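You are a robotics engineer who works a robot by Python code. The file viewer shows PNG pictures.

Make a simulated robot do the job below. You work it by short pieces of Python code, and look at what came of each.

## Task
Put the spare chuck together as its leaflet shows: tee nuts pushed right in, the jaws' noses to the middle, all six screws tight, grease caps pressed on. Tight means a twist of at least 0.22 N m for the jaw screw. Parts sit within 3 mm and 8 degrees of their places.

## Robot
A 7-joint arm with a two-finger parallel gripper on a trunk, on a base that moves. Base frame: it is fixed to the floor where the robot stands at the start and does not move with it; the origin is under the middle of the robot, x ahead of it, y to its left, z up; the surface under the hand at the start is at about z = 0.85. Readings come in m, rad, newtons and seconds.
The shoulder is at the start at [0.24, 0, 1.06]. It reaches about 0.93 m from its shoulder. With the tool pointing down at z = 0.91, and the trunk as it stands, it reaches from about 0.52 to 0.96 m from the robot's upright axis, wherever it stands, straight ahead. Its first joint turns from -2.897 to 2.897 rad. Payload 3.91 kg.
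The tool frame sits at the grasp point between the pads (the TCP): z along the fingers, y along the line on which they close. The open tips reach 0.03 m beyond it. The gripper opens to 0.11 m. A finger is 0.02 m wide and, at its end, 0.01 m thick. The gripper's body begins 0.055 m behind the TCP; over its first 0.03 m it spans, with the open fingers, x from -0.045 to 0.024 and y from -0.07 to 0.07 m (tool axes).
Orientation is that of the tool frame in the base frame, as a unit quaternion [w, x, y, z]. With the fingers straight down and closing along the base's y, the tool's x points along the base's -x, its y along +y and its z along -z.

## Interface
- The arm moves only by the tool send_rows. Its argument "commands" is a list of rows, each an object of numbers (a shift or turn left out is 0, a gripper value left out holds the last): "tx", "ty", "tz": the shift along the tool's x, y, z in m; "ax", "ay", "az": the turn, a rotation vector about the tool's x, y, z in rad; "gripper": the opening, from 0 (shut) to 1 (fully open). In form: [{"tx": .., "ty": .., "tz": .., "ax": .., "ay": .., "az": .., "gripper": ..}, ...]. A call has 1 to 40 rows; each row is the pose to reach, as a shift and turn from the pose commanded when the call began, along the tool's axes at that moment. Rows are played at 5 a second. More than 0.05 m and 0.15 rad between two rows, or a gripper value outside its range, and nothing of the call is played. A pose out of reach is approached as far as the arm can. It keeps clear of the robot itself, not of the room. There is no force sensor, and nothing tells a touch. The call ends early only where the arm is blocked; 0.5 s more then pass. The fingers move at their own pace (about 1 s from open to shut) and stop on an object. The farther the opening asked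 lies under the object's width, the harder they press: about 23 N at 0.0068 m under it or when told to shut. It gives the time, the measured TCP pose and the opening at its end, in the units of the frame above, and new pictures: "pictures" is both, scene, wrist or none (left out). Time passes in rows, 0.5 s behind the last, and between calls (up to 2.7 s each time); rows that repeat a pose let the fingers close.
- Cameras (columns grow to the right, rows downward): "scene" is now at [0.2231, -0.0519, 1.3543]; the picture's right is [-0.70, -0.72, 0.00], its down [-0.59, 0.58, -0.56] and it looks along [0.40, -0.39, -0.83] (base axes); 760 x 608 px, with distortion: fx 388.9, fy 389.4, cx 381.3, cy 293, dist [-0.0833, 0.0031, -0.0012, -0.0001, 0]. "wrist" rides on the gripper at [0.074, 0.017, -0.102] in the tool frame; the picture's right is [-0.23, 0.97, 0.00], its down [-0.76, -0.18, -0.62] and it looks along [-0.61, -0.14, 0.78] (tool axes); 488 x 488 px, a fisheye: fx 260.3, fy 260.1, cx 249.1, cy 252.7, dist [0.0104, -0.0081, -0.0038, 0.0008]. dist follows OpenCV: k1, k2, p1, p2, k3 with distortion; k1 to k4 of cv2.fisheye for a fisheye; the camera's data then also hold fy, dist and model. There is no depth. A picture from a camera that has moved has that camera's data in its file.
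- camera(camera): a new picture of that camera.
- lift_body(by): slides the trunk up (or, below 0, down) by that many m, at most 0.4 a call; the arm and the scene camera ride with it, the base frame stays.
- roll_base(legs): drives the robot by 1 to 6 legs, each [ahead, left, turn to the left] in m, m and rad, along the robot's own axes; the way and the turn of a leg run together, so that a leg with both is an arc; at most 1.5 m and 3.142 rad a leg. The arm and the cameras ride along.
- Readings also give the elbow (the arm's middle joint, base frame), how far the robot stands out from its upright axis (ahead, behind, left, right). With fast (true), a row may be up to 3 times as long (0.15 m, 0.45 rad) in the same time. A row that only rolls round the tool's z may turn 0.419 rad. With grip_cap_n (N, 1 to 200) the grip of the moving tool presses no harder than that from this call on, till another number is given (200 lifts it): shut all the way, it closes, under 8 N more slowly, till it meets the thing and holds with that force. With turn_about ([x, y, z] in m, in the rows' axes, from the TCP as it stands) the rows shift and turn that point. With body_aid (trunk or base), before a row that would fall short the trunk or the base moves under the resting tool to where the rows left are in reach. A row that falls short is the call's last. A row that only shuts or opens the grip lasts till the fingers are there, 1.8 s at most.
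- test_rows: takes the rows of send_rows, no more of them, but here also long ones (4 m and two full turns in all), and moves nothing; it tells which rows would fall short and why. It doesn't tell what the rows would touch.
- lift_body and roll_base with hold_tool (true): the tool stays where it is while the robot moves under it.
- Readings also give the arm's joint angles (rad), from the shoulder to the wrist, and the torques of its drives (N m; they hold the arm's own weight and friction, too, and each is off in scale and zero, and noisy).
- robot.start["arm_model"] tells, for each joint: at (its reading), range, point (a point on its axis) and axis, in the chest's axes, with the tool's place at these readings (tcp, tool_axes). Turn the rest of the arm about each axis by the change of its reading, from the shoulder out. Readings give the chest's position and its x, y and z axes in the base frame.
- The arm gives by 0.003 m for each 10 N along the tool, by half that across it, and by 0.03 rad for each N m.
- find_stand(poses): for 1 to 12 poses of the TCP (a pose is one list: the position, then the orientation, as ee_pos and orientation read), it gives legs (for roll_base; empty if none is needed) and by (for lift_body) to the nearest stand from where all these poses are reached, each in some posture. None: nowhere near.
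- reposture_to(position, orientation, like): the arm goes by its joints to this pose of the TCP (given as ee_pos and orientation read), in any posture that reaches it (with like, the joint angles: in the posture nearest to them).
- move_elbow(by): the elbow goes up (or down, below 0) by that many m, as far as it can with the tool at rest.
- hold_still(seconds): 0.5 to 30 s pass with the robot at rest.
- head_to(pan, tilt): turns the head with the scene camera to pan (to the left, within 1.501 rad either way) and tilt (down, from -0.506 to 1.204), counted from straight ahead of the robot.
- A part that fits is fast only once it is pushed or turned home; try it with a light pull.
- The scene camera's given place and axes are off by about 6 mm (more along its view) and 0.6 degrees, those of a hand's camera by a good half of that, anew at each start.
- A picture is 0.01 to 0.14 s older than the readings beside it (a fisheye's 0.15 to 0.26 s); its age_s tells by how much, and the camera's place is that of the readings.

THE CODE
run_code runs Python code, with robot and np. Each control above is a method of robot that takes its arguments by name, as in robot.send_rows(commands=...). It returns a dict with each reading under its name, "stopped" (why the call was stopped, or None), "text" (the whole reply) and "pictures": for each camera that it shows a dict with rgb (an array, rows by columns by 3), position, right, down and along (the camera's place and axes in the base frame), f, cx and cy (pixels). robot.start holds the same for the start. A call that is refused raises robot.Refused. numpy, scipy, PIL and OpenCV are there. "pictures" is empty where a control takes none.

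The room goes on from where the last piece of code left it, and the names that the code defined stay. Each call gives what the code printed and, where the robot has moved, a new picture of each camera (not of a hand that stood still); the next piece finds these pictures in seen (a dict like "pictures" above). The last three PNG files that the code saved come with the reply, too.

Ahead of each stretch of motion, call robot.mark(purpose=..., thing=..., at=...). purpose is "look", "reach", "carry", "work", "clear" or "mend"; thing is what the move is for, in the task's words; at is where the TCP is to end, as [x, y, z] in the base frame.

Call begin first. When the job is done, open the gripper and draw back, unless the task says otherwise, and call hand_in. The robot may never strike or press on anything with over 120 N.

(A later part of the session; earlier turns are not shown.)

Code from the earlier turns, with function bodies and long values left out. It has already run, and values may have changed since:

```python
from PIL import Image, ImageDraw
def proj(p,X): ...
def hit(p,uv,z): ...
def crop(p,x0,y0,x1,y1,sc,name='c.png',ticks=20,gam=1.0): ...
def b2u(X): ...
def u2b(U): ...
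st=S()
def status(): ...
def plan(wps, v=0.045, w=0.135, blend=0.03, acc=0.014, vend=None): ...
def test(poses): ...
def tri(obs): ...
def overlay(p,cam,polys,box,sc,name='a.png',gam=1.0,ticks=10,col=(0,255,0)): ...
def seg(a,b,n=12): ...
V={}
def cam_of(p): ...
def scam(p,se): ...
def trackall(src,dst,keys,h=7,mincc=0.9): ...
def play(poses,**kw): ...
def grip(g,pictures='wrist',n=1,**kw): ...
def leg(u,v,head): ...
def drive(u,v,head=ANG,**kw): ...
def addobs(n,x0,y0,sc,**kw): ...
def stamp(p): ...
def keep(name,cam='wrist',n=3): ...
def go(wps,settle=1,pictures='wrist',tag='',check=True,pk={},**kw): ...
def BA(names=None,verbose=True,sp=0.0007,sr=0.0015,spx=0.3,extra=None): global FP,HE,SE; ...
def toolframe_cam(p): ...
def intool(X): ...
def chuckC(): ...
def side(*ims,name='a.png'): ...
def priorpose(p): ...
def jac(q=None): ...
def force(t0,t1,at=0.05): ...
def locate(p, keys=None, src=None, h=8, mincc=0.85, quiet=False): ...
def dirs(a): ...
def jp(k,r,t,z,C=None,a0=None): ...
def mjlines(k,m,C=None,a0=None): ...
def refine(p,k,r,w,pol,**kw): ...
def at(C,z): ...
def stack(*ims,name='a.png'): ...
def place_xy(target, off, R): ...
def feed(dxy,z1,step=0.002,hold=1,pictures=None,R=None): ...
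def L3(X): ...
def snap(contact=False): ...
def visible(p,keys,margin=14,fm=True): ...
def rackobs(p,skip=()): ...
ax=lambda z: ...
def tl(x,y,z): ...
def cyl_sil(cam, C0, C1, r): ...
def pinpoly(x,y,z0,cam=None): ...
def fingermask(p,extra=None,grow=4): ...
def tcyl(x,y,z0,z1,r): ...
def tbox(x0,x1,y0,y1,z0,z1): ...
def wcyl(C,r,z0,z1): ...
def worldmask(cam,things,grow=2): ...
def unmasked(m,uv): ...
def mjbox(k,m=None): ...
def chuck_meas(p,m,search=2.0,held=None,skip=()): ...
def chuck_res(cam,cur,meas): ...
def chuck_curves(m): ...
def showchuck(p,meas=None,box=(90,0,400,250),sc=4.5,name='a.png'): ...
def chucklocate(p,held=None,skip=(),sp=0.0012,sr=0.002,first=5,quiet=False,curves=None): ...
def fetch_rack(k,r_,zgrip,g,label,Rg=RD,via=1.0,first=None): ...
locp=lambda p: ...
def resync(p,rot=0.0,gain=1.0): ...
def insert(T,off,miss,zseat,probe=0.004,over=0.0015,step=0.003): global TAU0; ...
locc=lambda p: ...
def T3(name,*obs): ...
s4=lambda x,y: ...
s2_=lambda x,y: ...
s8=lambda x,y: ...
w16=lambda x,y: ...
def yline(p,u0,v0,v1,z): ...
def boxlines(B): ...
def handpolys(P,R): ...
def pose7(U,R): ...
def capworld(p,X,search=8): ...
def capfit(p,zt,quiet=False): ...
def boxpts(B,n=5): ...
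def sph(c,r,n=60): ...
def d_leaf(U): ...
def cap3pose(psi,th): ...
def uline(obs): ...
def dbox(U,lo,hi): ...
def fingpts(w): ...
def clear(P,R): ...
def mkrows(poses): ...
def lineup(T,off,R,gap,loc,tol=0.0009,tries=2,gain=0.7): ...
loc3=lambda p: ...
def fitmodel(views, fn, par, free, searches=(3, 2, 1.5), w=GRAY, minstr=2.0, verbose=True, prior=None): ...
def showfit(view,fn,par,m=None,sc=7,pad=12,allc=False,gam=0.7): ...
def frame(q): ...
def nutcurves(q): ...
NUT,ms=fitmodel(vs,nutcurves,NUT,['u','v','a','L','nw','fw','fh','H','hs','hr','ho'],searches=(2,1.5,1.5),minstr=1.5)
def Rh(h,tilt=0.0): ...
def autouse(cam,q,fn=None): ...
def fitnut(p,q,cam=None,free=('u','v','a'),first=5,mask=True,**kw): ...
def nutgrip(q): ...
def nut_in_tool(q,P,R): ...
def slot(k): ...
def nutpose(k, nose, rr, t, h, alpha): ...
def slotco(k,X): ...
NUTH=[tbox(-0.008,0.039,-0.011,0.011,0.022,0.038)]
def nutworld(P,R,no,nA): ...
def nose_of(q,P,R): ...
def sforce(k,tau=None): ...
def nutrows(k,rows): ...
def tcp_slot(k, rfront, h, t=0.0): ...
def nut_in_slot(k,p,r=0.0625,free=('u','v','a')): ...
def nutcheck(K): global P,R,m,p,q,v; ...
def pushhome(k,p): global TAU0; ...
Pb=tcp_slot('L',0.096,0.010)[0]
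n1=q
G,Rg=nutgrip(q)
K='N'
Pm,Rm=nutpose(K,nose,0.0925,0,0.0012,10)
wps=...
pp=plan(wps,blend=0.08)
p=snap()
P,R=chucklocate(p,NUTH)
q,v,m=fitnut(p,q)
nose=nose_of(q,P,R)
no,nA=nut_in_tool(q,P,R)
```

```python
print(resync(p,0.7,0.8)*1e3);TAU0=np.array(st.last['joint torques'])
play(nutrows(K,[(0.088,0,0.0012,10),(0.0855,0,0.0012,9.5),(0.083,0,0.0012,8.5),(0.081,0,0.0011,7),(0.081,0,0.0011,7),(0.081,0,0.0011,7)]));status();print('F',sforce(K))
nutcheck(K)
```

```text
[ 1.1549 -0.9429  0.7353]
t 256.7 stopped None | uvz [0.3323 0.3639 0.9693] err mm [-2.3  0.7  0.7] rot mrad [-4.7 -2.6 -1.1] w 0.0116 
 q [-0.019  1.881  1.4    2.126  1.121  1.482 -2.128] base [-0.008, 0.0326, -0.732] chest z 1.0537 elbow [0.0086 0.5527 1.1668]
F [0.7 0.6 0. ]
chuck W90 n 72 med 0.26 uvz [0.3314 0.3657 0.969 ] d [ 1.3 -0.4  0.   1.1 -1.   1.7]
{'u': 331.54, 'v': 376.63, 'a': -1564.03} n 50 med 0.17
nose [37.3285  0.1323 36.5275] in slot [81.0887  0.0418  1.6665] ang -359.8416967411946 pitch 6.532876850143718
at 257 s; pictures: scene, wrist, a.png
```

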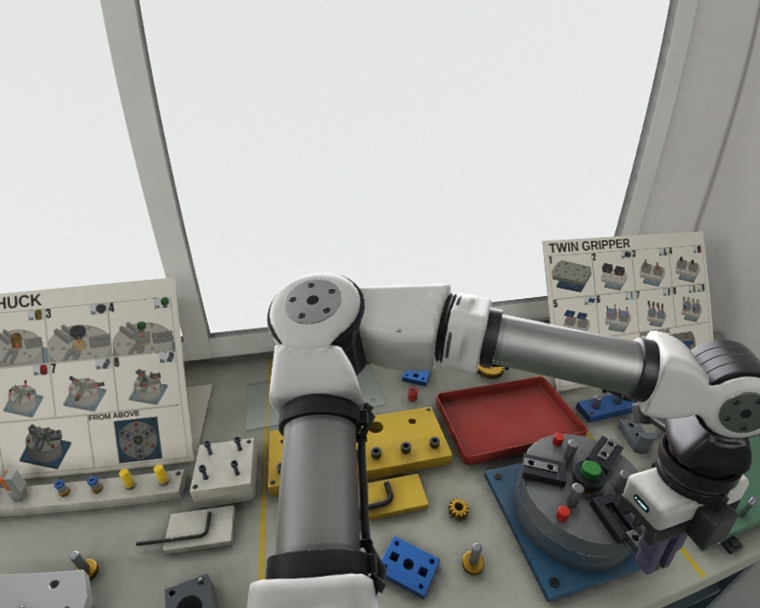

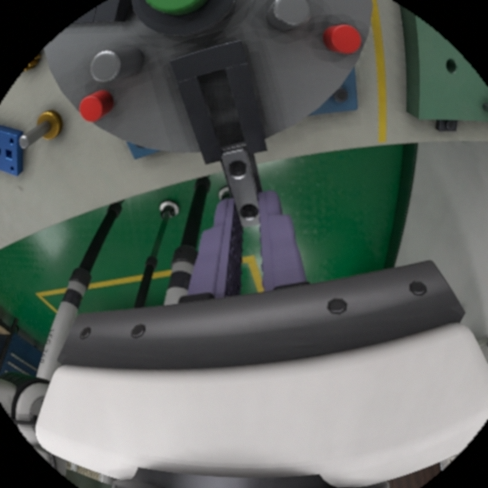

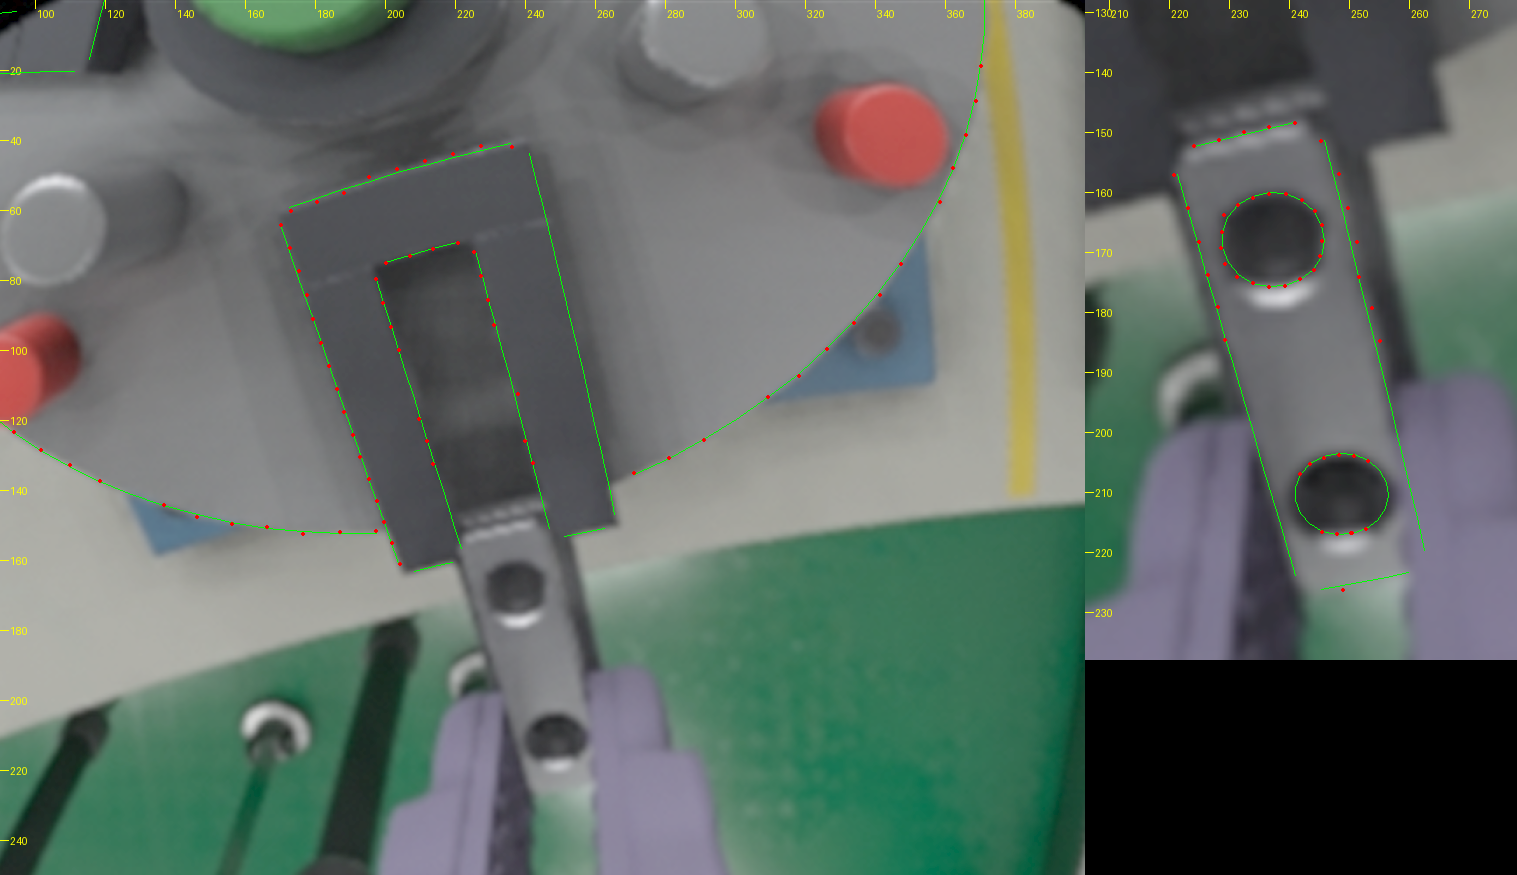

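```python
play(nutrows(K,[(0.080,0,0.0008,4.5),(0.0785,0,0.0006,2),(0.076,0,0.0005,0.3),(0.072,0,0.0005,0),(0.067,0,0.0005,0),(0.063,0,0.0005,0),(0.0605,0,0.0005,0),(0.0605,0,0.0005,0),(0.0605,0,0.0005,0)]));status();print('F',sforce(K))
nutcheck(K)
```

```text
t 258.6 stopped None | uvz [0.3305 0.3817 0.9646] err mm [0.4 0.6 0.9] rot mrad [-1.2  2.6 -1.6] w 0.0116 
 q [-0.007  1.876  1.4    2.14   1.223  1.543 -2.159] base [-0.008, 0.0326, -0.732] chest z 1.0537 elbow [0.011  0.5503 1.167 ]
F [1.4 1.2 1.9]
chuck W91 n 89 med 0.23 uvz [0.331  0.3821 0.9651] d [ 0.1 -0.6  0.6  0.4 -0.5  0.7]
{'u': 330.97, 'v': 397.41, 'a': -1570.15} n 51 med 0.16
nose [37.2885  0.0557 36.5296] in slot [60.1614 -0.3131  1.8767] ang -360.19270884707106 pitch -0.16731887436699885
at 259 s; pictures: scene, wrist, a.png
```

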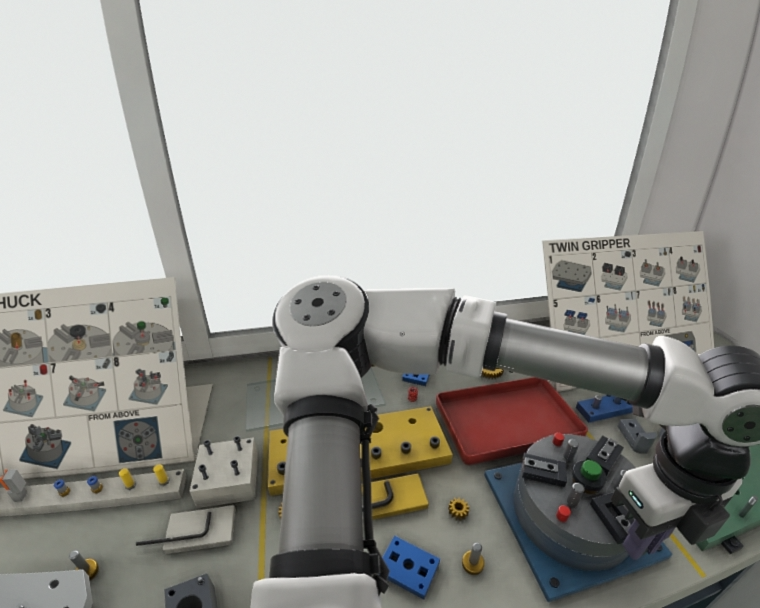

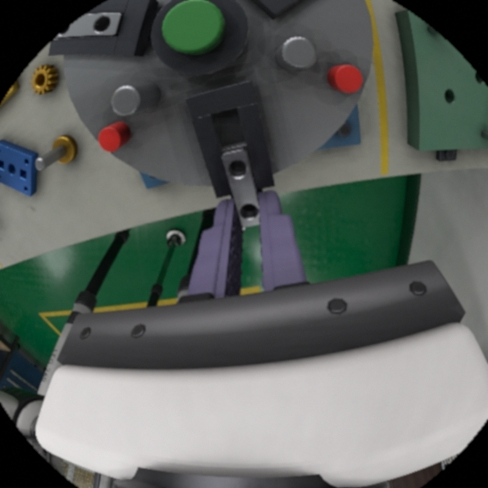

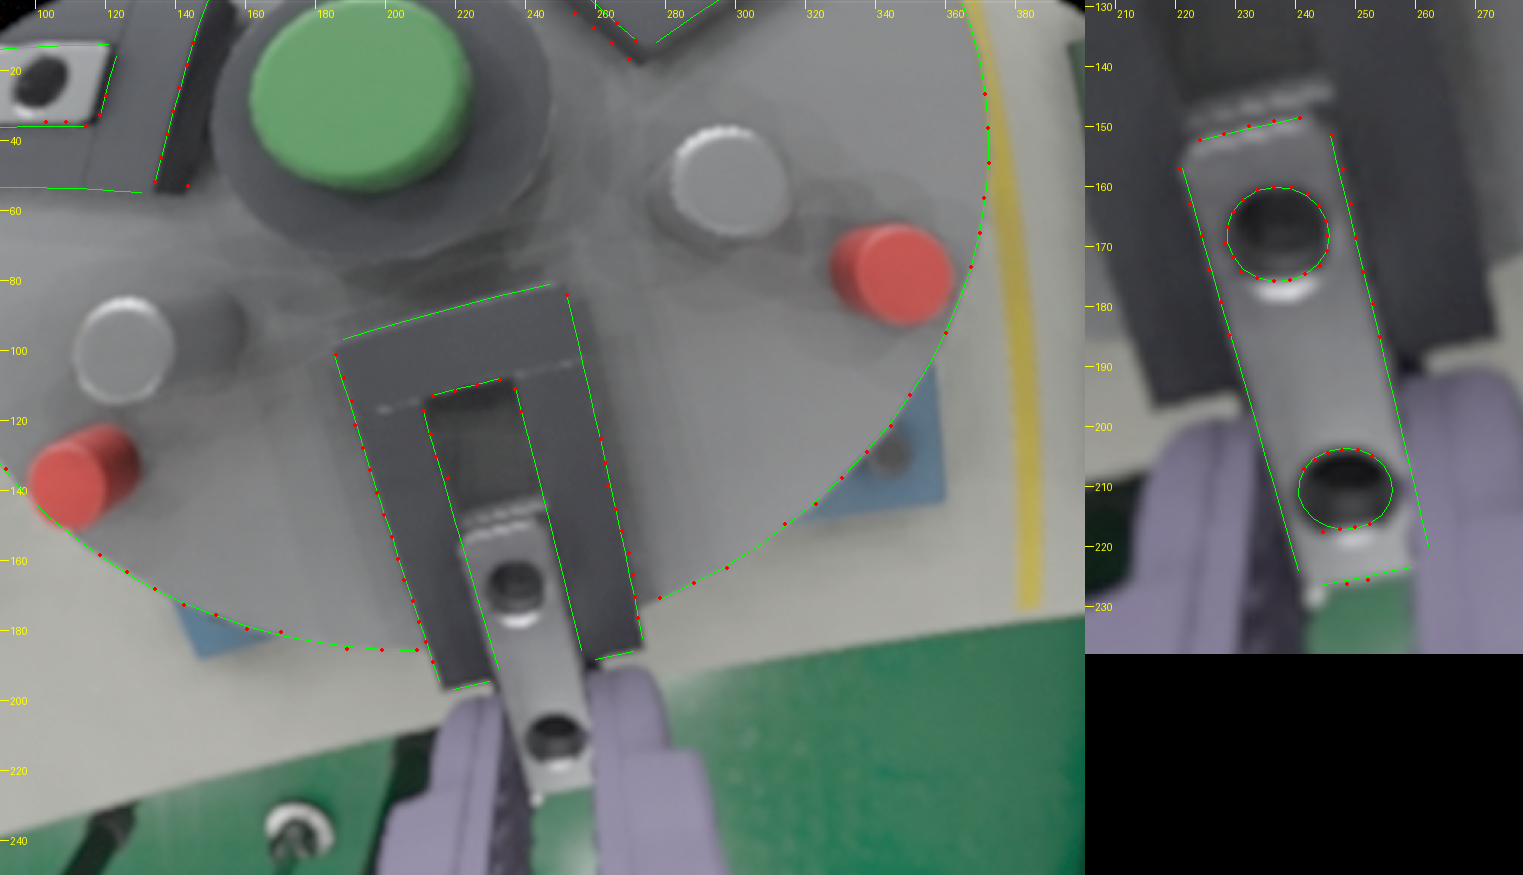

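```python
def pushhome(k,p):
    global TAU0
    resync(p,0.5,1.0);robot.mark(purpose="work",thing="tee nut",at=L3(tcp_slot(k,0.0846,0.006)[0]))
    play([(st.p,st.R,0.19)],pictures=None)
    play([(*tcp_slot(k,0.095,0.008),0.19),(*tcp_slot(k,0.1085,0.0075),0.19),(*tcp_slot(k,0.109,0.007),0.0),(*tcp_slot(k,0.109,0.007),0.0)],pictures=None);TAU0=np.array(st.last['joint torques']);print('  w',st.w)
    play([(*tcp_slot(k,x,0.0065),0.0) for x in (0.103,0.096,0.089,0.085,0.0825,0.081,0.080,0.080,0.080,0.080)])
    p=snap(True);P,R=chucklocate(p,[tbox(0.0,0.058,-0.007,0.007,0.02,0.026)]);print('  finger front',slotco(k,P+R@[0.0106,0,0.03])*1e3,'F',sforce(k));return p
p=pushhome(K,p);q,v,m=nut_in_slot(K,p)
side(showchuck(p,p['meas'],sc=3.5,name=None),showfit(v,nutcurves,q,m,sc=6))
crop(V['W89'],0,120,300,460,3.5,'b.png',gam=0.7)
```

```text
w 0.0
chuck W92 n 82 med 0.21 uvz [0.3316 0.3863 0.9632] d [ 1.4 -0.9  0.7  0.8 -0.4 -1.2]
  finger front [82.8466  0.1585  6.418 ] F [ 6.2  1.4 -2.1]
  nut centre in slot N [62.4202 -0.2968  0.    ] angle 0.02 n 61
at 263 s; pictures: scene, wrist, a.png, b.png
```

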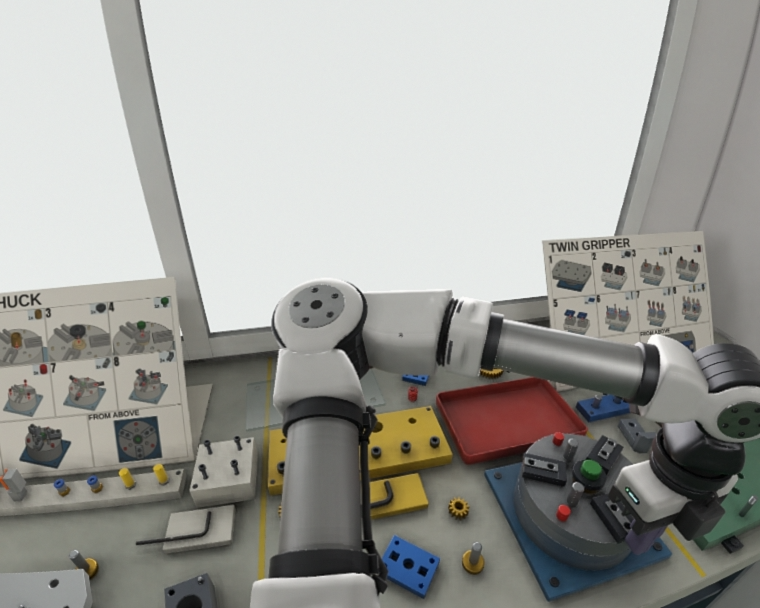

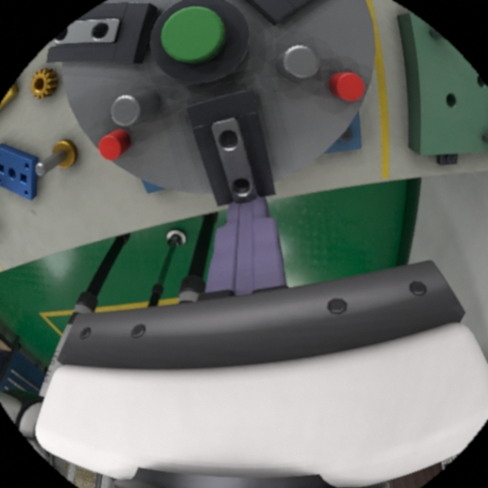

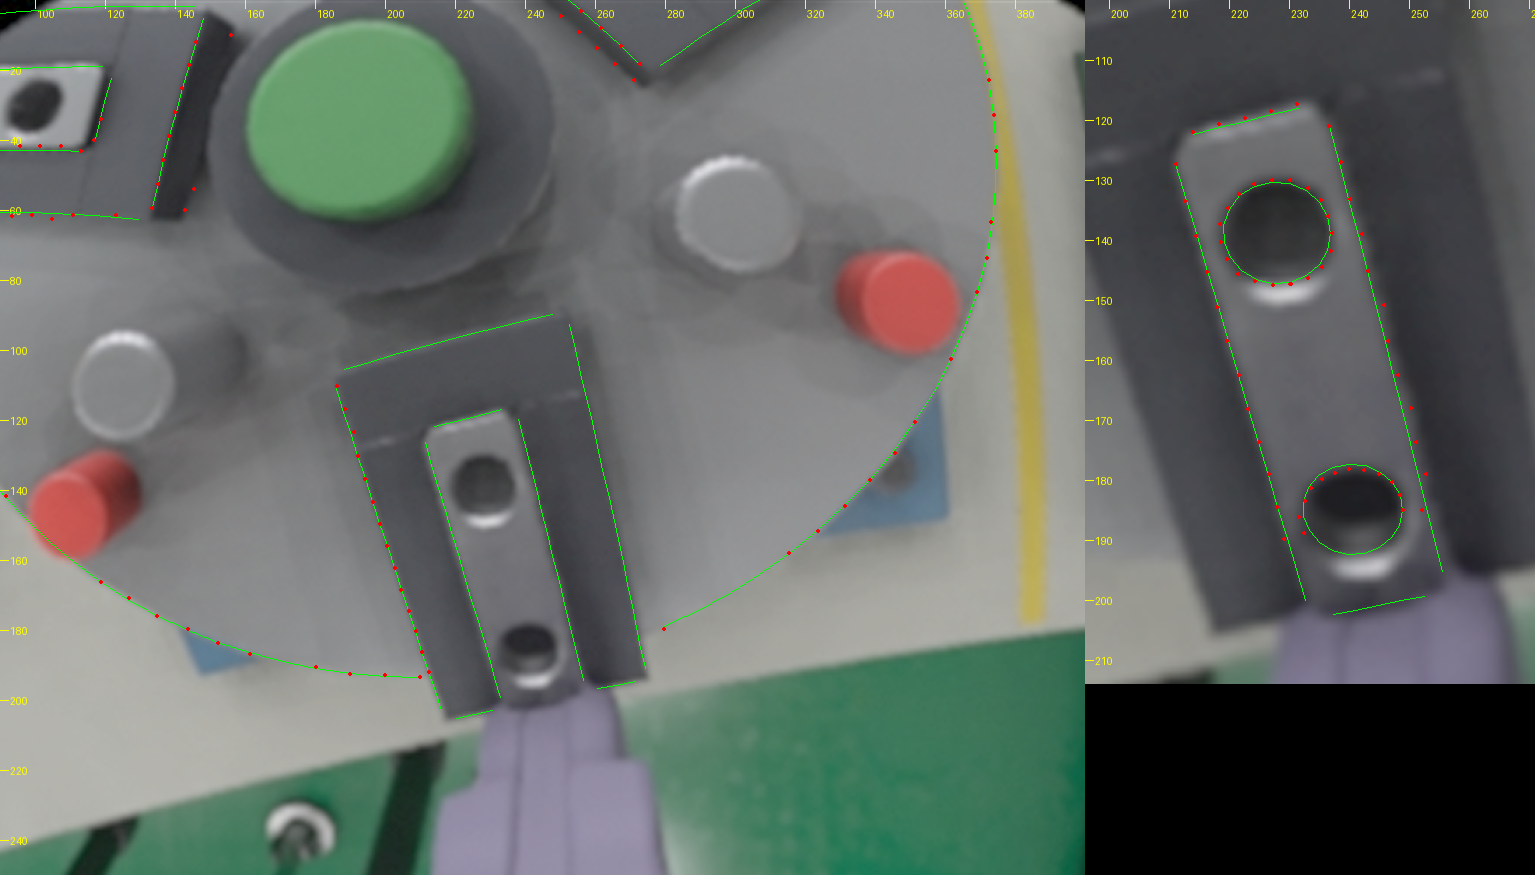

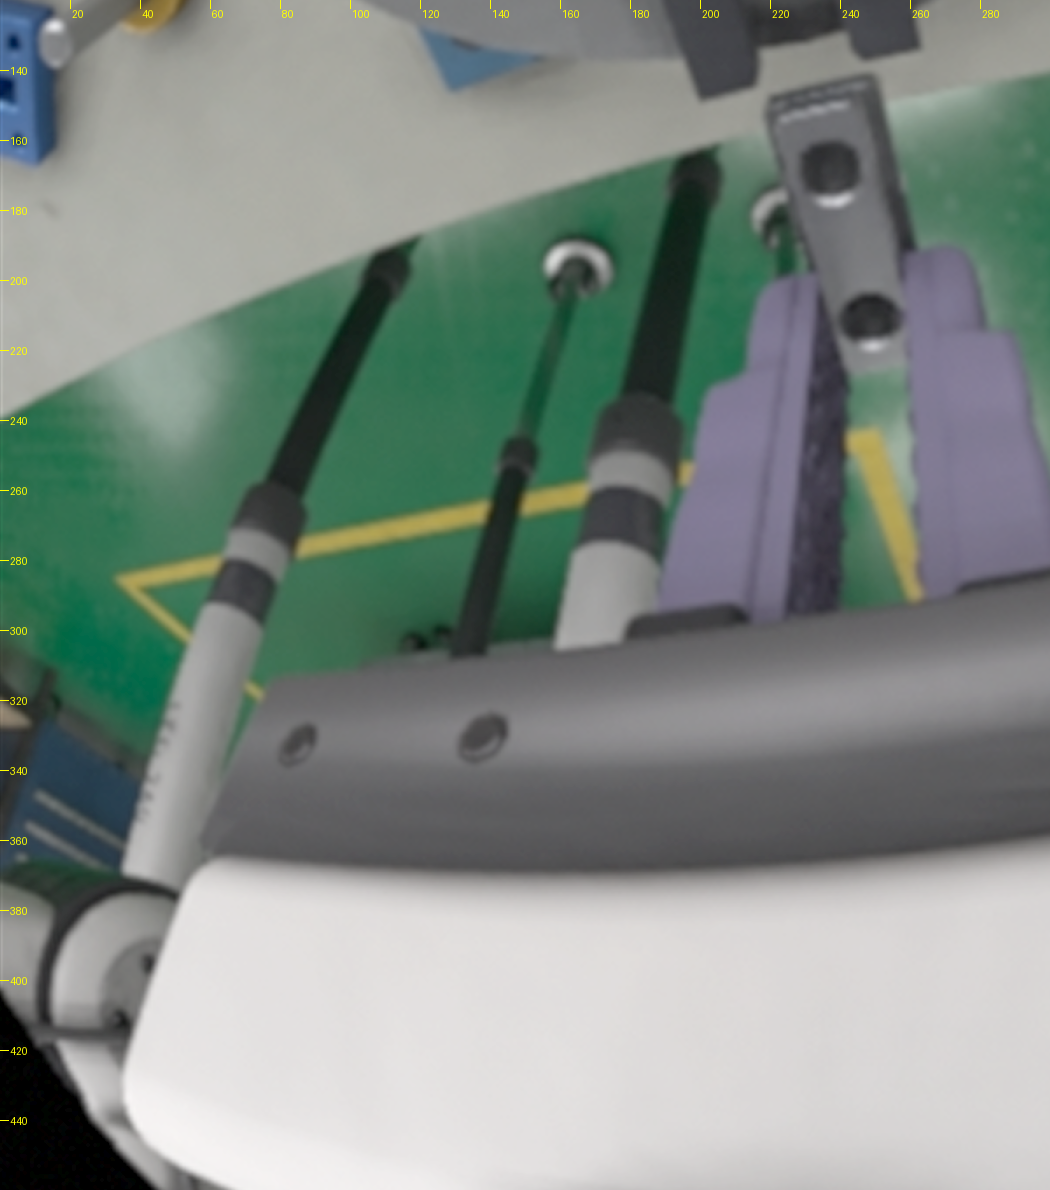

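```python
print(st.last['text'])
c=cam_of(V['W92'])
for uv in [(418,182),(413,215),(405,255)]: print(b2u(hit(c,uv,0.0)))
for uv in [(176,238),(122,238),(208,220)]: print('foot',b2u(hit(c,uv,0.0)))
s=keep('S22','scene',5)
crop(s,570,370,760,470,8,'a.png',gam=0.8)
# earlier scene pictures with the jaws
for k,pv in V.items():
    if k[0]=='S': 
        uv=proj(pv,u2b([0.6,0.55,0.86]));print(k,pv.get('stand'),np.round(b2u(pv['position']),3),np.round(uv),'tcp',np.round(b2u(pv['tp']),2) if 'tp' in pv else None)
```

```text
time: 263.4
ee_pos: [0.0657, -0.5038, 0.9622]
orientation: [0.0, 0.935, -0.355, -0.002]
grip_width: 0.0
joint angles: [-0.012, 1.868, 1.403, 2.131, 1.227, 1.546, -2.143]
joint torques: [-2.49, 10.58, -7.7, -4.31, 1.07, 1.19, 0.1]
elbow: [0.4042, -0.3757, 1.1641]
joints allow a turn about the tool's z of: [5.236, -0.873]
trunk travel left (down, up): [-0.568, 0.115]
robot x, y, heading: [-0.008, 0.0326, -0.732]
stands out: [0.658, 0.34, 0.34, 0.408]
chest position: [0.0955, -0.0585, 1.054]
chest axes: [[0.745, -0.6671, 0.0005], [0.6671, 0.745, -0.0001], [-0.0004, 0.0004, 1.0]]
head pan, tilt: [-0.201, 0.501]
[ 1.0757 -0.1179  0.    ]
[ 1.0696 -0.3135  0.    ]
[ 1.0626 -0.5951  0.    ]
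foot [-0.1883 -0.1971  0.    ]
foot [-0.4934 -0.1231  0.    ]
foot [ 0.0085 -0.1337  0.    ]
S5 None [-0.162  0.21   1.395] [-10000. -10000.] tcp [-0.45  0.67  1.1 ]
S4 None [-0.162  0.21   1.395] [-10000. -10000.] tcp [-0.45  0.67  1.1 ]
S6 None [-0.162  0.21   1.395] [-10000. -10000.] tcp [-0.45  0.67  1.1 ]
S7 None [-0.162  0.21   1.395] [-10000. -10000.] tcp [-0.45  0.67  1.1 ]
S8 1 [0.186 0.138 1.397] [561. 425.] tcp [0.16 0.53 1.04]
S9 1 [0.186 0.138 1.397] [561. 425.] tcp [0.33 0.48 1.01]
S10 1 [0.186 0.138 1.398] [561. 425.] tcp [0.33 0.48 0.98]
S11 1 [0.186 0.136 1.399] [561. 425.] tcp [0.33 0.48 0.98]
S12 1 [0.186 0.138 1.398] [561. 425.] tcp [0.33 0.48 0.97]
S13 1 [0.186 0.138 1.398] [561. 425.] tcp [0.09 0.68 0.95]
S14 1 [0.186 0.138 1.398] [561. 425.] tcp [0.33 0.48 1.  ]
S15 1 [0.186 0.138 1.397] [561. 425.] tcp [0.33 0.48 1.01]
S16 1 [0.186 0.138 1.398] [561. 425.] tcp [0.33 0.52 1.  ]
S17 1 [0.186 0.138 1.396] [561. 424.] tcp [0.27 0.45 0.96]
S18 1 [0.186 0.138 1.396] [561. 424.] tcp [0.27 0.44 0.98]
S19 1 [0.186 0.138 1.396] [561. 424.] tcp [0.27 0.44 0.97]
Sa 1 [0.186 0.138 1.396] [561. 424.] tcp [0.27 0.44 0.97]
S20 2 [-0.001  0.234  1.398] [681. 444.] tcp [0.05 0.58 1.04]
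S21 2 [-0.002  0.234  1.399] [681. 444.] tcp [-0.15  0.87  0.94]
S22 2 [-0.002  0.234  1.389] [683. 440.] tcp [0.33 0.38 0.96]
at 263 s; pictures: a.png
```

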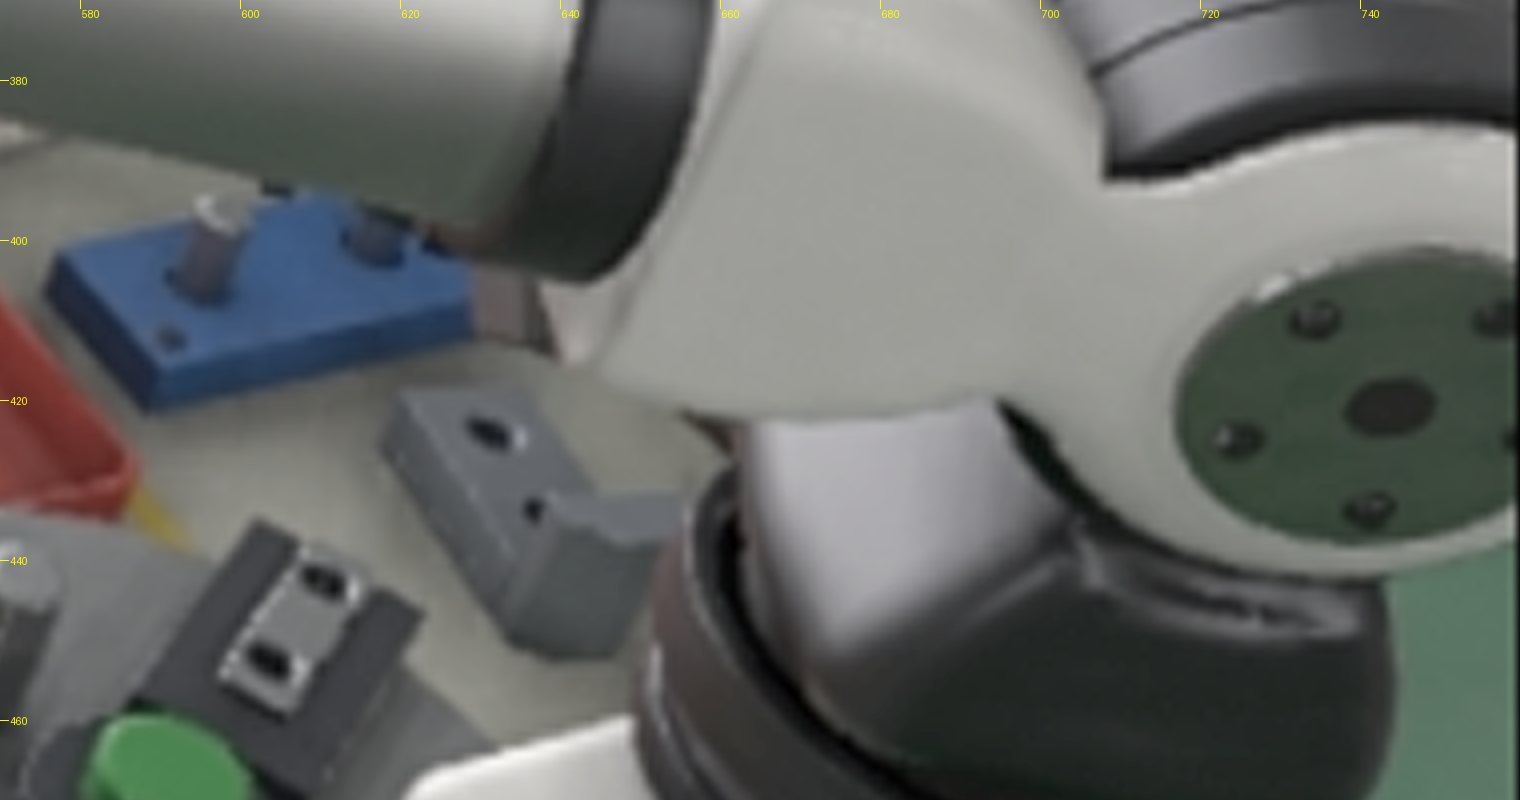

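```python
a=crop(V['S20'],590,380,760,470,8,None,gam=0.8)
ims=[]
for k in ['S8','S13','S16','S19']:
    ims.append(crop(V[k],480,375,660,465,4,None,gam=0.8))
stack(side(ims[0],ims[1],name=None),side(ims[2],ims[3],name=None),name='b.png');a.save('a.png')
J0=u2b([0.6,0.55,0.86])
for k,pv in V.items():
    if k[0]=='W' and 'tp' in pv:
        c=cam_of(pv);uv=proj(c,np.array([u2b([0.52,0.56,0.87]),u2b([0.6,0.54,0.87]),u2b([0.72,0.56,0.87])]));M=fingermask(pv)
        ok=unmasked(M,uv)
        if ok.any(): print(k,np.round(b2u(c['position']),3),ok,np.round(uv).tolist())
```

```text
Traceback (most recent call last):
  File "code130", line 6, in <module>
    stack(side(ims[0],ims[1],name=None),side(ims[2],ims[3],name=None),name='b.png');a.save('a.png')
          ~~~~^^^^^^^^^^^^^^^^^^^^^^^^^
  File "code39", line 15, in side
    im.save(name)
    ~~~~~~~^^^^^^
ValueError: unknown file extension:
at 263 s; pictures: none, as the robot has not moved
```

```python
def side(*ims,name='a.png'):
    im=Image.new('RGB',(sum(i.width for i in ims),max(i.height for i in ims)));x=0
    for i in ims: im.paste(i,(x,0));x+=i.width
    if name: im.save(name)
    return im
def stack(*ims,name='a.png'):
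    im=Image.new('RGB',(max(i.width for i in ims),sum(i.height for i in ims)));y=0
    for i in ims: im.paste(i,(0,y));y+=i.height
    if name: im.save(name)
    return im
stack(side(ims[0],ims[1],name=None),side(ims[2],ims[3],name=None),name='b.png');a.save('a.png')
for k,pv in V.items():
    if k[0]=='W' and 'tp' in pv:
        try:
            c=cam_of(pv);uv=proj(c,np.array([u2b([0.52,0.56,0.87]),u2b([0.6,0.54,0.87]),u2b([0.72,0.56,0.87])]));M=fingermask(pv)
        except Exception as e: continue
        ok=unmasked(M,uv)
        if ok.any(): print(k,np.round(b2u(c['position']),3),ok,np.round(uv).tolist())
```

```text
W7 [0.148 0.464 1.14 ] [ True  True False] [[36.0, 233.0], [8.0, 234.0], [-10.0, 254.0]]
W8 [0.318 0.407 1.109] [ True  True  True] [[122.0, 254.0], [73.0, 252.0], [36.0, 274.0]]
W9 [0.314 0.408 1.085] [ True  True  True] [[114.0, 268.0], [64.0, 266.0], [29.0, 285.0]]
W10 [0.314 0.41  1.078] [ True  True  True] [[110.0, 271.0], [60.0, 268.0], [26.0, 288.0]]
W11 [0.314 0.411 1.077] [ True  True  True] [[110.0, 272.0], [60.0, 270.0], [25.0, 289.0]]
W12 [0.314 0.411 1.079] [ True  True  True] [[111.0, 271.0], [61.0, 269.0], [27.0, 288.0]]
W13 [0.314 0.411 1.08 ] [ True  True  True] [[112.0, 270.0], [62.0, 268.0], [27.0, 287.0]]
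W14 [0.314 0.412 1.074] [ True  True  True] [[110.0, 272.0], [60.0, 269.0], [26.0, 289.0]]
W15 [0.314 0.41  1.068] [ True  True  True] [[109.0, 275.0], [58.0, 272.0], [24.0, 291.0]]
W18 [0.314 0.409 1.099] [ True  True  True] [[117.0, 260.0], [69.0, 258.0], [33.0, 279.0]]
W19 [0.314 0.412 1.087] [ True  True  True] [[113.0, 264.0], [64.0, 262.0], [28.0, 282.0]]
W20 [0.314 0.411 1.072] [ True  True  True] [[109.0, 273.0], [58.0, 270.0], [24.0, 289.0]]
W21 [0.314 0.411 1.083] [ True  True  True] [[112.0, 267.0], [63.0, 265.0], [28.0, 285.0]]
W24 [0.313 0.409 1.105] [ True  True  True] [[118.0, 257.0], [70.0, 255.0], [34.0, 276.0]]
W25 [0.315 0.409 1.097] [ True  True  True] [[118.0, 261.0], [69.0, 259.0], [33.0, 279.0]]
W26 [0.315 0.409 1.079] [ True  True  True] [[111.0, 270.0], [61.0, 268.0], [26.0, 288.0]]
W29 [0.312 0.452 1.098] [ True  True  True] [[98.0, 232.0], [50.0, 233.0], [16.0, 259.0]]
W30 [0.315 0.451 1.095] [ True  True  True] [[100.0, 235.0], [51.0, 236.0], [17.0, 262.0]]
W31 [0.314 0.451 1.094] [ True  True  True] [[99.0, 236.0], [50.0, 237.0], [16.0, 263.0]]
W32 [0.315 0.452 1.076] [ True  True  True] [[93.0, 244.0], [43.0, 244.0], [11.0, 269.0]]
W35 [0.406 0.399 1.101] [ True  True False] [[80.0, 173.0], [32.0, 132.0], [-23.0, 121.0]]
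W36 [0.405 0.4   1.094] [ True  True False] [[75.0, 175.0], [27.0, 134.0], [-28.0, 123.0]]
W37 [0.404 0.398 1.093] [ True  True False] [[74.0, 177.0], [26.0, 135.0], [-29.0, 124.0]]
W38 [0.404 0.399 1.075] [ True  True False] [[66.0, 183.0], [16.0, 140.0], [-37.0, 128.0]]
W61 [0.429 0.384 1.08 ] [ True  True False] [[84.0, 203.0], [30.0, 159.0], [-28.0, 143.0]]
W62 [0.429 0.385 1.071] [ True  True False] [[80.0, 205.0], [26.0, 160.0], [-32.0, 144.0]]
W63 [0.429 0.384 1.071] [ True  True False] [[80.0, 206.0], [26.0, 160.0], [-32.0, 144.0]]
W64 [0.429 0.383 1.07 ] [ True  True False] [[81.0, 205.0], [27.0, 159.0], [-31.0, 143.0]]
W68 [0.297 0.579 1.097] [ True  True  True] [[109.0, 195.0], [78.0, 169.0], [35.0, 170.0]]
W69 [0.295 0.579 1.089] [ True  True  True] [[103.0, 193.0], [73.0, 166.0], [30.0, 168.0]]
W70 [0.296 0.579 1.088] [ True  True  True] [[103.0, 193.0], [73.0, 166.0], [30.0, 168.0]]
W71 [0.295 0.578 1.078] [ True  True  True] [[98.0, 191.0], [68.0, 164.0], [26.0, 167.0]]
W72 [0.352 0.48  1.071] [ True False False] [[52.0, 138.0], [1.0, 115.0], [-45.0, 132.0]]
W77 [0.346 0.507 1.066] [ True False False] [[248.0, 273.0], [213.0, 315.0], [210.0, 361.0]]
at 263 s; pictures: b.png, a.png
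```

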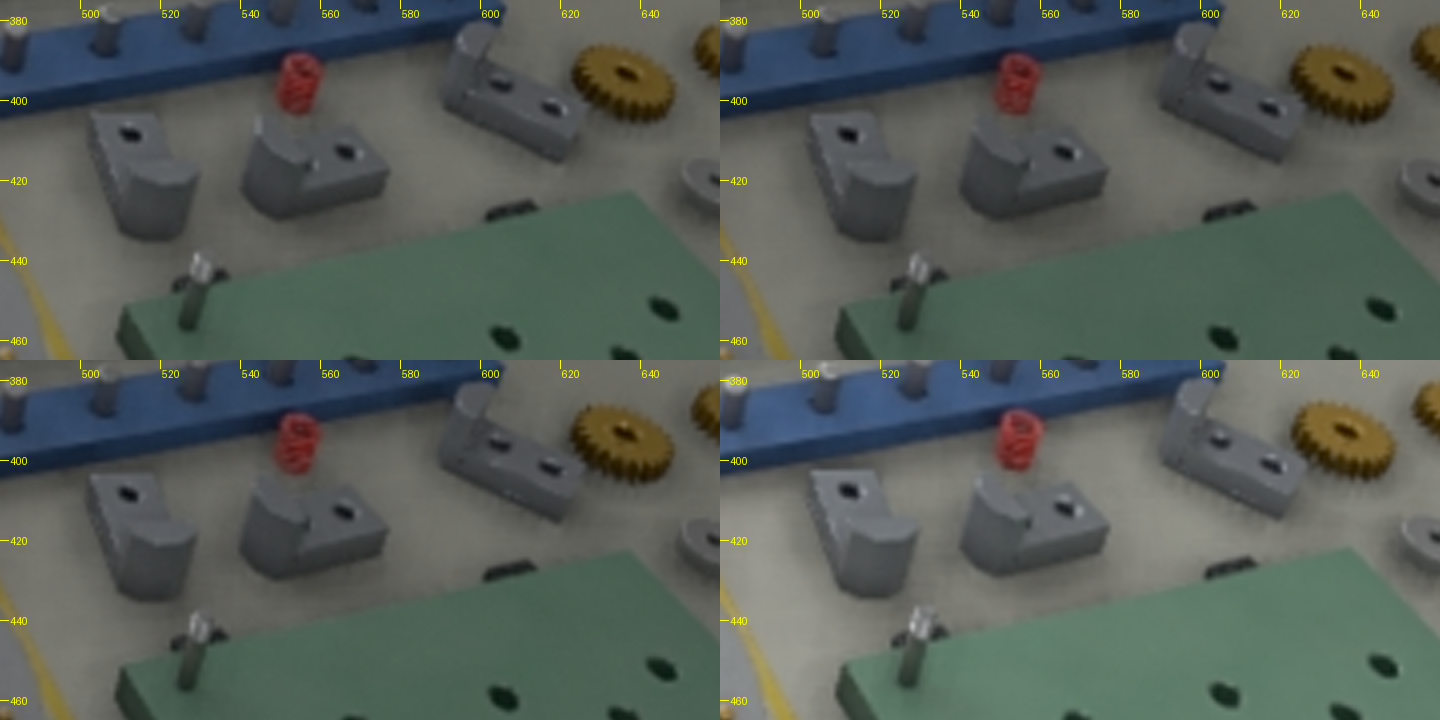

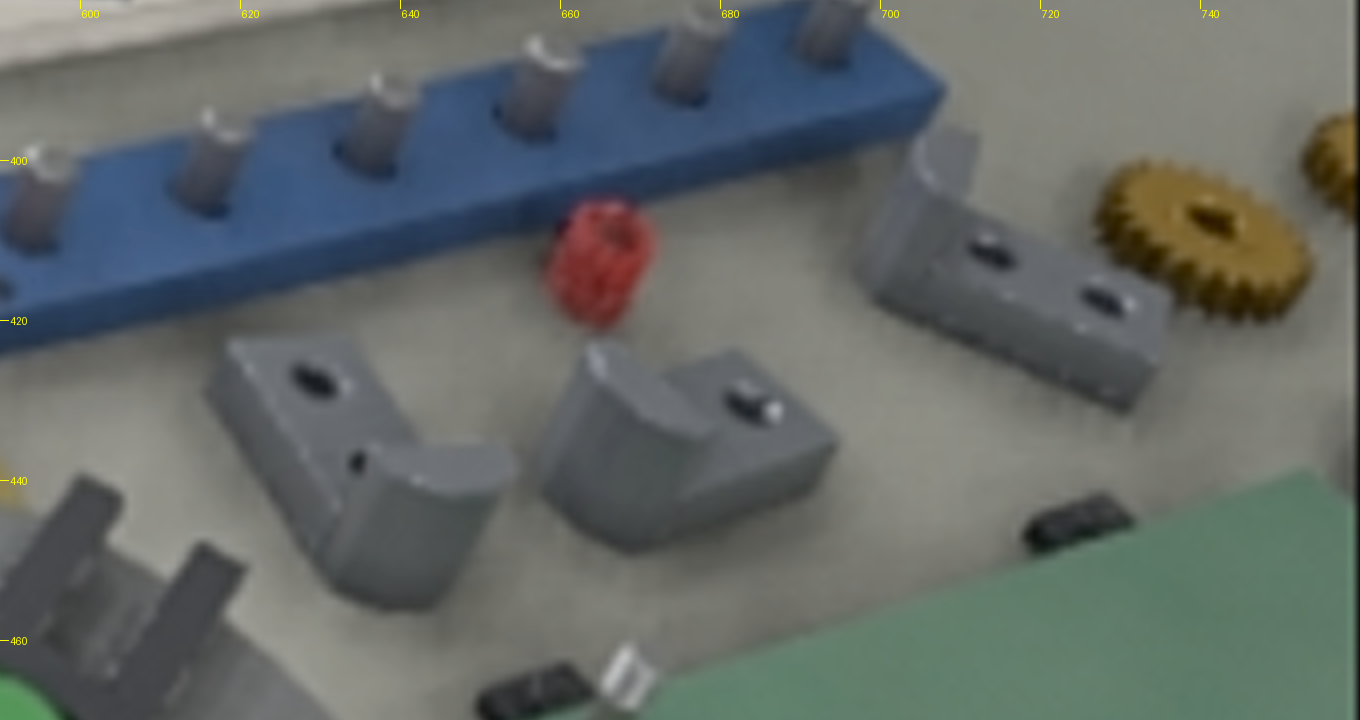

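```python
a=crop(V['W8'],15,215,165,310,5,None,gam=0.7);b=crop(V['W68'],10,135,160,230,5,None,gam=0.7)
c_=crop(V['W35'],0,95,150,215,5,None,gam=0.7);d=crop(V['W61'],0,120,150,240,5,None,gam=0.7)
stack(side(a,b,name=None),side(c_,d,name=None),name='a.png')
L=V['L1'];print(L['cam'],L['rgb'].shape);Image.fromarray(L['rgb']).save('b.png')
```

```text
wrist (488, 488, 3)
at 263 s; pictures: a.png, b.png
```

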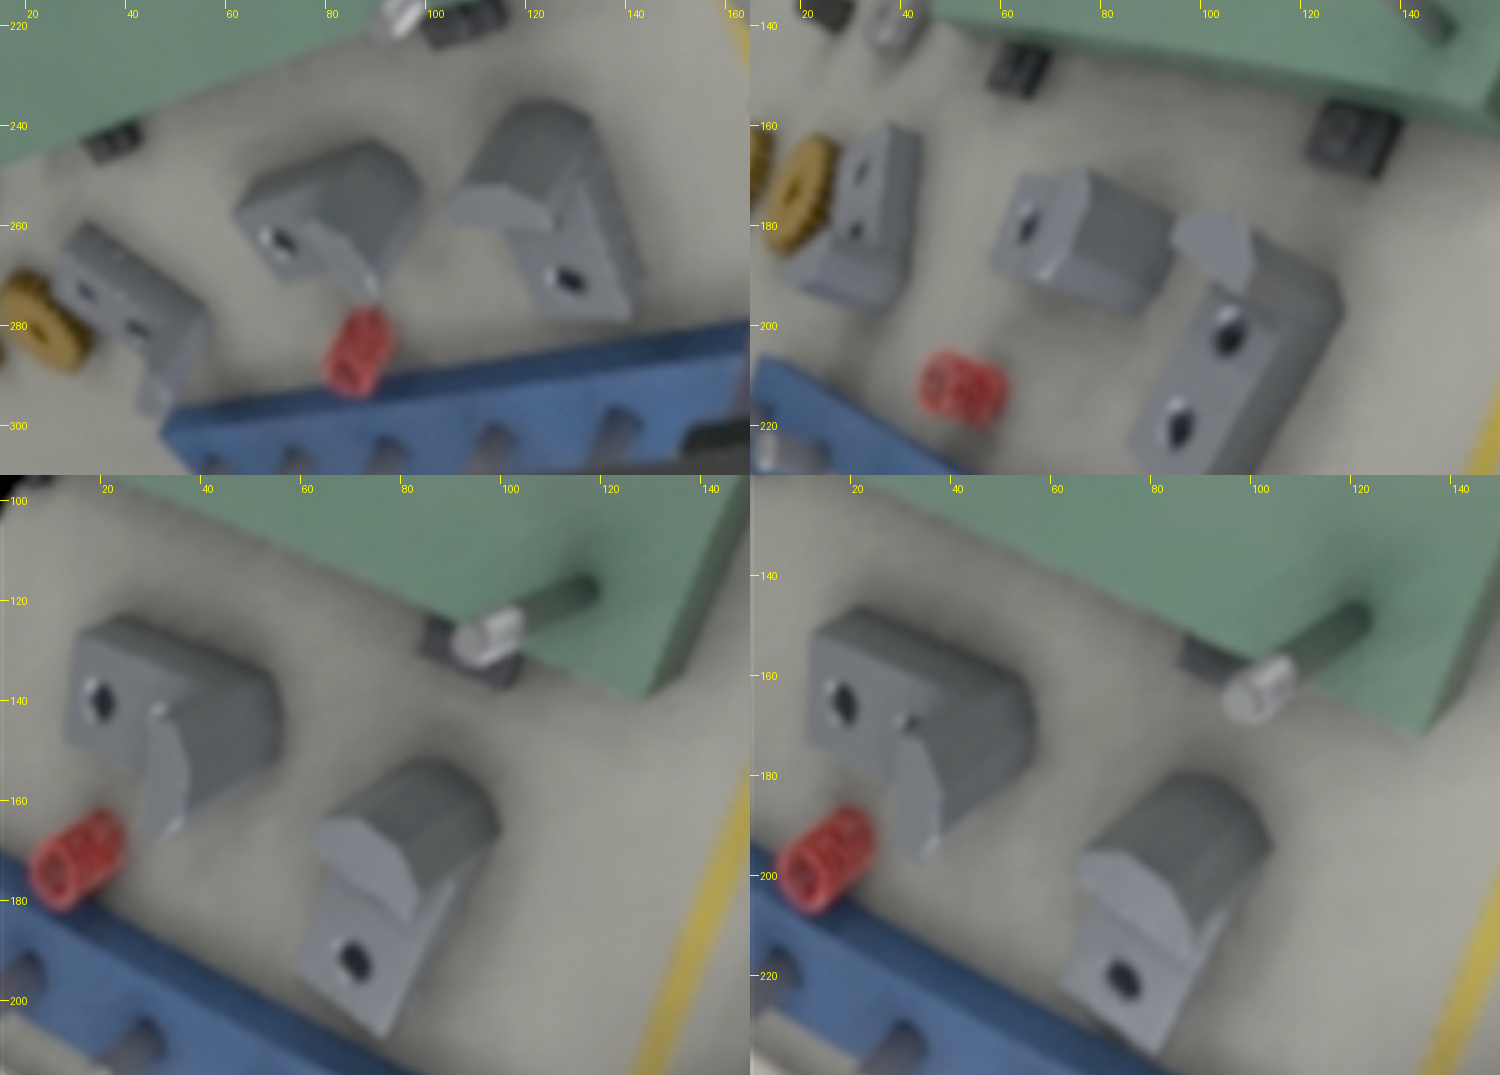

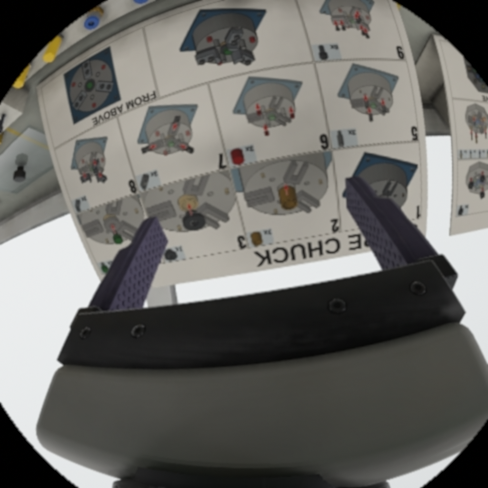

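```python
C={k:cam_of(V[k]) for k in ['W8','W68','W35','W61']}
def px(k,x,y):
    o={'W8':(15,215,0,0),'W68':(10,135,750,0),'W35':(0,95,0,475),'W61':(0,120,750,475)}[k];return (o[0]+(x-o[2])/5,o[1]+(y-o[3])/5)
def T(name,**kw):
    X,e=tri([(C[k],px(k,*v)) for k,v in kw.items()]);print(name,b2u(X),e);return X
T('A rear hole',W8=(570,280),W68=(1180,428),W35=(355,963),W61=(1123,980))
T('B rear hole',W8=(281,241),W68=(1027,228),W35=(102,703),W61=(845,705))
T('C rear hole',W8=(86,291),W68=(862,172))
T('C front hole',W8=(138,329),W68=(855,231))
T('A rear top corner left',W8=(630,320),W35=(383,1037),W61=(1156,1052))
T('A rear top corner right',W8=(535,318),W35=(293,973),W61=(1060,988),W68=(1128,440))
T('A nose top back left',W8=(550,232),W35=(408,920),W61=(1183,955),W68=(1243,292))
T('A nose top back right',W8=(445,222),W35=(313,845),W61=(1078,878),W68=(1170,240))
T('spring top',W8=(348,378),W68=(940,385),W35=(55,878),W61=(803,878))
print(b2u(hit(C['W68'],px('W68',1228,335),0.866)),b2u(hit(C['W68'],px('W68',1180,428),0.866)))
```

```text
A rear hole [0.5287 0.5928 0.8661] [array([0. , 0.1]), array([ 0.4, -0. ]), array([-0.4, -0. ]), array([0.1, 0.1])]
B rear hole [0.6213 0.5595 0.8661] [array([0.4, 0. ]), array([ 0.4, -0.1]), array([-0.4,  0. ]), array([-0.3,  0. ])]
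C rear hole [0.736  0.56   0.8663] [array([-0.,  0.]), array([0., 0.])]
C front hole [0.7197 0.5789 0.8682] [array([-0.,  0.]), array([0.1, 0. ])]
A rear top corner left [0.5169 0.6088 0.8665] [array([ 0.1, -0.6]), array([-0.4,  0.1]), array([-0.1,  0.4])]
A rear top corner right [0.5436 0.6007 0.8696] [array([ 0.6, -0.3]), array([-0. , -0.2]), array([ 0.2, -0. ]), array([-0.8, -0.2])]
A nose top back left [0.5066 0.5597 0.8868] [array([ 0.1, -1.1]), array([-0.2,  0.4]), array([-0.1,  0.5]), array([-0.6,  0. ])]
A nose top back right [0.5341 0.5527 0.8877] [array([1.4, 0.6]), array([-0.8, -0.2]), array([-0.7, -0.5]), array([ 0.7, -0.7])]
spring top [0.6282 0.6096 0.8716] [array([ 0.1, -0.8]), array([-0.3,  0. ]), array([-0.4,  0. ]), array([0.1, 0.5])]
[0.5255 0.5684 0.866 ] [0.5294 0.593  0.866 ]
at 263 s; pictures: none, as the robot has not moved
```

```python
JAW=dict(u=0.527,v=0.580,z=0.85,a=np.radians(81),xr=0.0245,xb=-0.0255,xc=-0.031,xf=-0.038,yf=0.006,hw=0.0148,H1=0.016,H2=0.037,hs=0.025,hr=0.0043)
def jawcurves(q):
    O,A=frame(q);P=lambda x,y,z:O+A@[x,y,z];xr,xb,xc,xf,yf,hw,H1,H2=[q[k] for k in('xr','xb','xc','xf','yf','hw','H1','H2')];o={};m=0.002;ex,ey,ez=A.T
    for s,n in((1,'P'),(-1,'M')):
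        o['top'+n]=(seg(P(xb+m,s*hw,H1),P(xr-m,s*hw,H1),14),s*ey+ez);o['bot'+n]=(seg(P(xc+m,s*hw,0),P(xr-m,s*hw,0),14),s*ey-ez)
        o['ntop'+n]=(seg(P(xc+.0007,s*hw,H2),P(xb-.0007,s*hw,H2),3),s*ey+ez)
        d=P(xf,s*yf,0)-P(xc,s*hw,0);d/=np.linalg.norm(d);nn=np.cross(d,ez)*s
        o['ch'+n]=(seg(P(xc,s*hw,H2)+d*.001,P(xf,s*yf,H2)-d*.001,5),nn+ez);o['chb'+n]=(seg(P(xc,s*hw,0)+d*.001,P(xf,s*yf,0)-d*.001,5),nn-ez)
        o['vr'+n]=(seg(P(xr,s*hw,m),P(xr,s*hw,H1-m),5),ex+s*ey);o['vb'+n]=(seg(P(xb,s*hw,H1+m),P(xb,s*hw,H2-m),6),ex+s*ey)
        o['vc'+n]=(seg(P(xc,s*hw,m),P(xc,s*hw,H2-m),9),-0.4*ex+s*ey);o['vf'+n]=(seg(P(xf,s*yf,m),P(xf,s*yf,H2-m),9),-ex+0.4*s*ey)
        a=np.linspace(0,2*np.pi,20);D=np.cos(a)[:,None]*ex+np.sin(a)[:,None]*ey;o['hole'+n]=(P(s*q['hs']/2,0,H1)+q['hr']*D,D)
    o['rear']=(seg(P(xr,-hw+m,H1),P(xr,hw-m,H1),10),ex+ez);o['rearb']=(seg(P(xr,-hw+m,0),P(xr,hw-m,0),10),ex-ez)
    o['back']=(seg(P(xb,-hw+m,H2),P(xb,hw-m,H2),10),ex+ez);o['root']=(seg(P(xb,-hw+m,H1),P(xb,hw-m,H1),10),ex+ez)
    o['front']=(seg(P(xf,-yf+.001,H2),P(xf,yf-.001,H2),5),-ex+ez);o['frontb']=(seg(P(xf,-yf+.001,0),P(xf,yf-.001,0),5),-ex-ez)
    return o
jA=dict(JAW);jB=dict(JAW,u=0.6092,v=0.5562,a=np.radians(15));jC=dict(JAW,u=0.7278,v=0.5695,a=np.radians(-49))
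def jawshow(p,cam,js,box,sc=5): return overlay(p,cam,[X for j in js for n,(X,N) in jawcurves(j).items()],box,sc,None,0.7,20)
a=jawshow(V['W8'],C['W8'],[jA,jB,jC],(15,215,165,310));b=jawshow(V['W68'],C['W68'],[jA,jB,jC],(10,145,160,240))
c_=jawshow(V['W35'],C['W35'],[jA,jB,jC],(0,105,150,215));d=jawshow(V['W61'],C['W61'],[jA,jB,jC],(0,130,150,240))
stack(side(a,b,name=None),side(c_,d,name=None),name='a.png')
def vtest(stand,targets):
    b=b2u(np.r_[st.last['robot x, y, heading'][:2],0]);d=u2b([b[0]-stand[0],b[1]-stand[1],0])
    for name,seq in targets:
        wps=[(st.p+[0,0,0.06],None,None)]+[(u2b(x[:3])+d,Rh(x[3]),None) for x in seq]
        print(stand,name,test(plan(wps))[:260].replace('\n',' '))
TG=[('A-L',[(0.529,0.588,1.03,261),(0.529,0.588,0.883,261),(0.529,0.588,1.03,261),(0.277,0.51,1.03,330),(0.277,0.51,0.97,330)]),
    ('B-R',[(0.613,0.557,1.03,195),(0.613,0.557,0.883,195),(0.613,0.557,1.03,195),(0.385,0.51,1.03,210),(0.385,0.51,0.97,210)]),
    ('C-N',[(0.73,0.566,1.03,131),(0.73,0.566,0.883,131),(0.73,0.566,1.03,131),(0.331,0.415,1.03,90),(0.331,0.405,0.97,90)]),
    ('s1',[(0.2,0.55,1.03,180),(-0.07,0.628,1.03,120),(-0.07,0.628,0.905,120)])]
vtest((0.30,-0.14),TG)
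```

```text
(0.3, -0.14) A-L every row is in reach
(0.3, -0.14) B-R every row is in reach
(0.3, -0.14) C-N every row is in reach
(0.3, -0.14) s1 every row is in reach
at 263 s; pictures: scene, wrist, a.png
```

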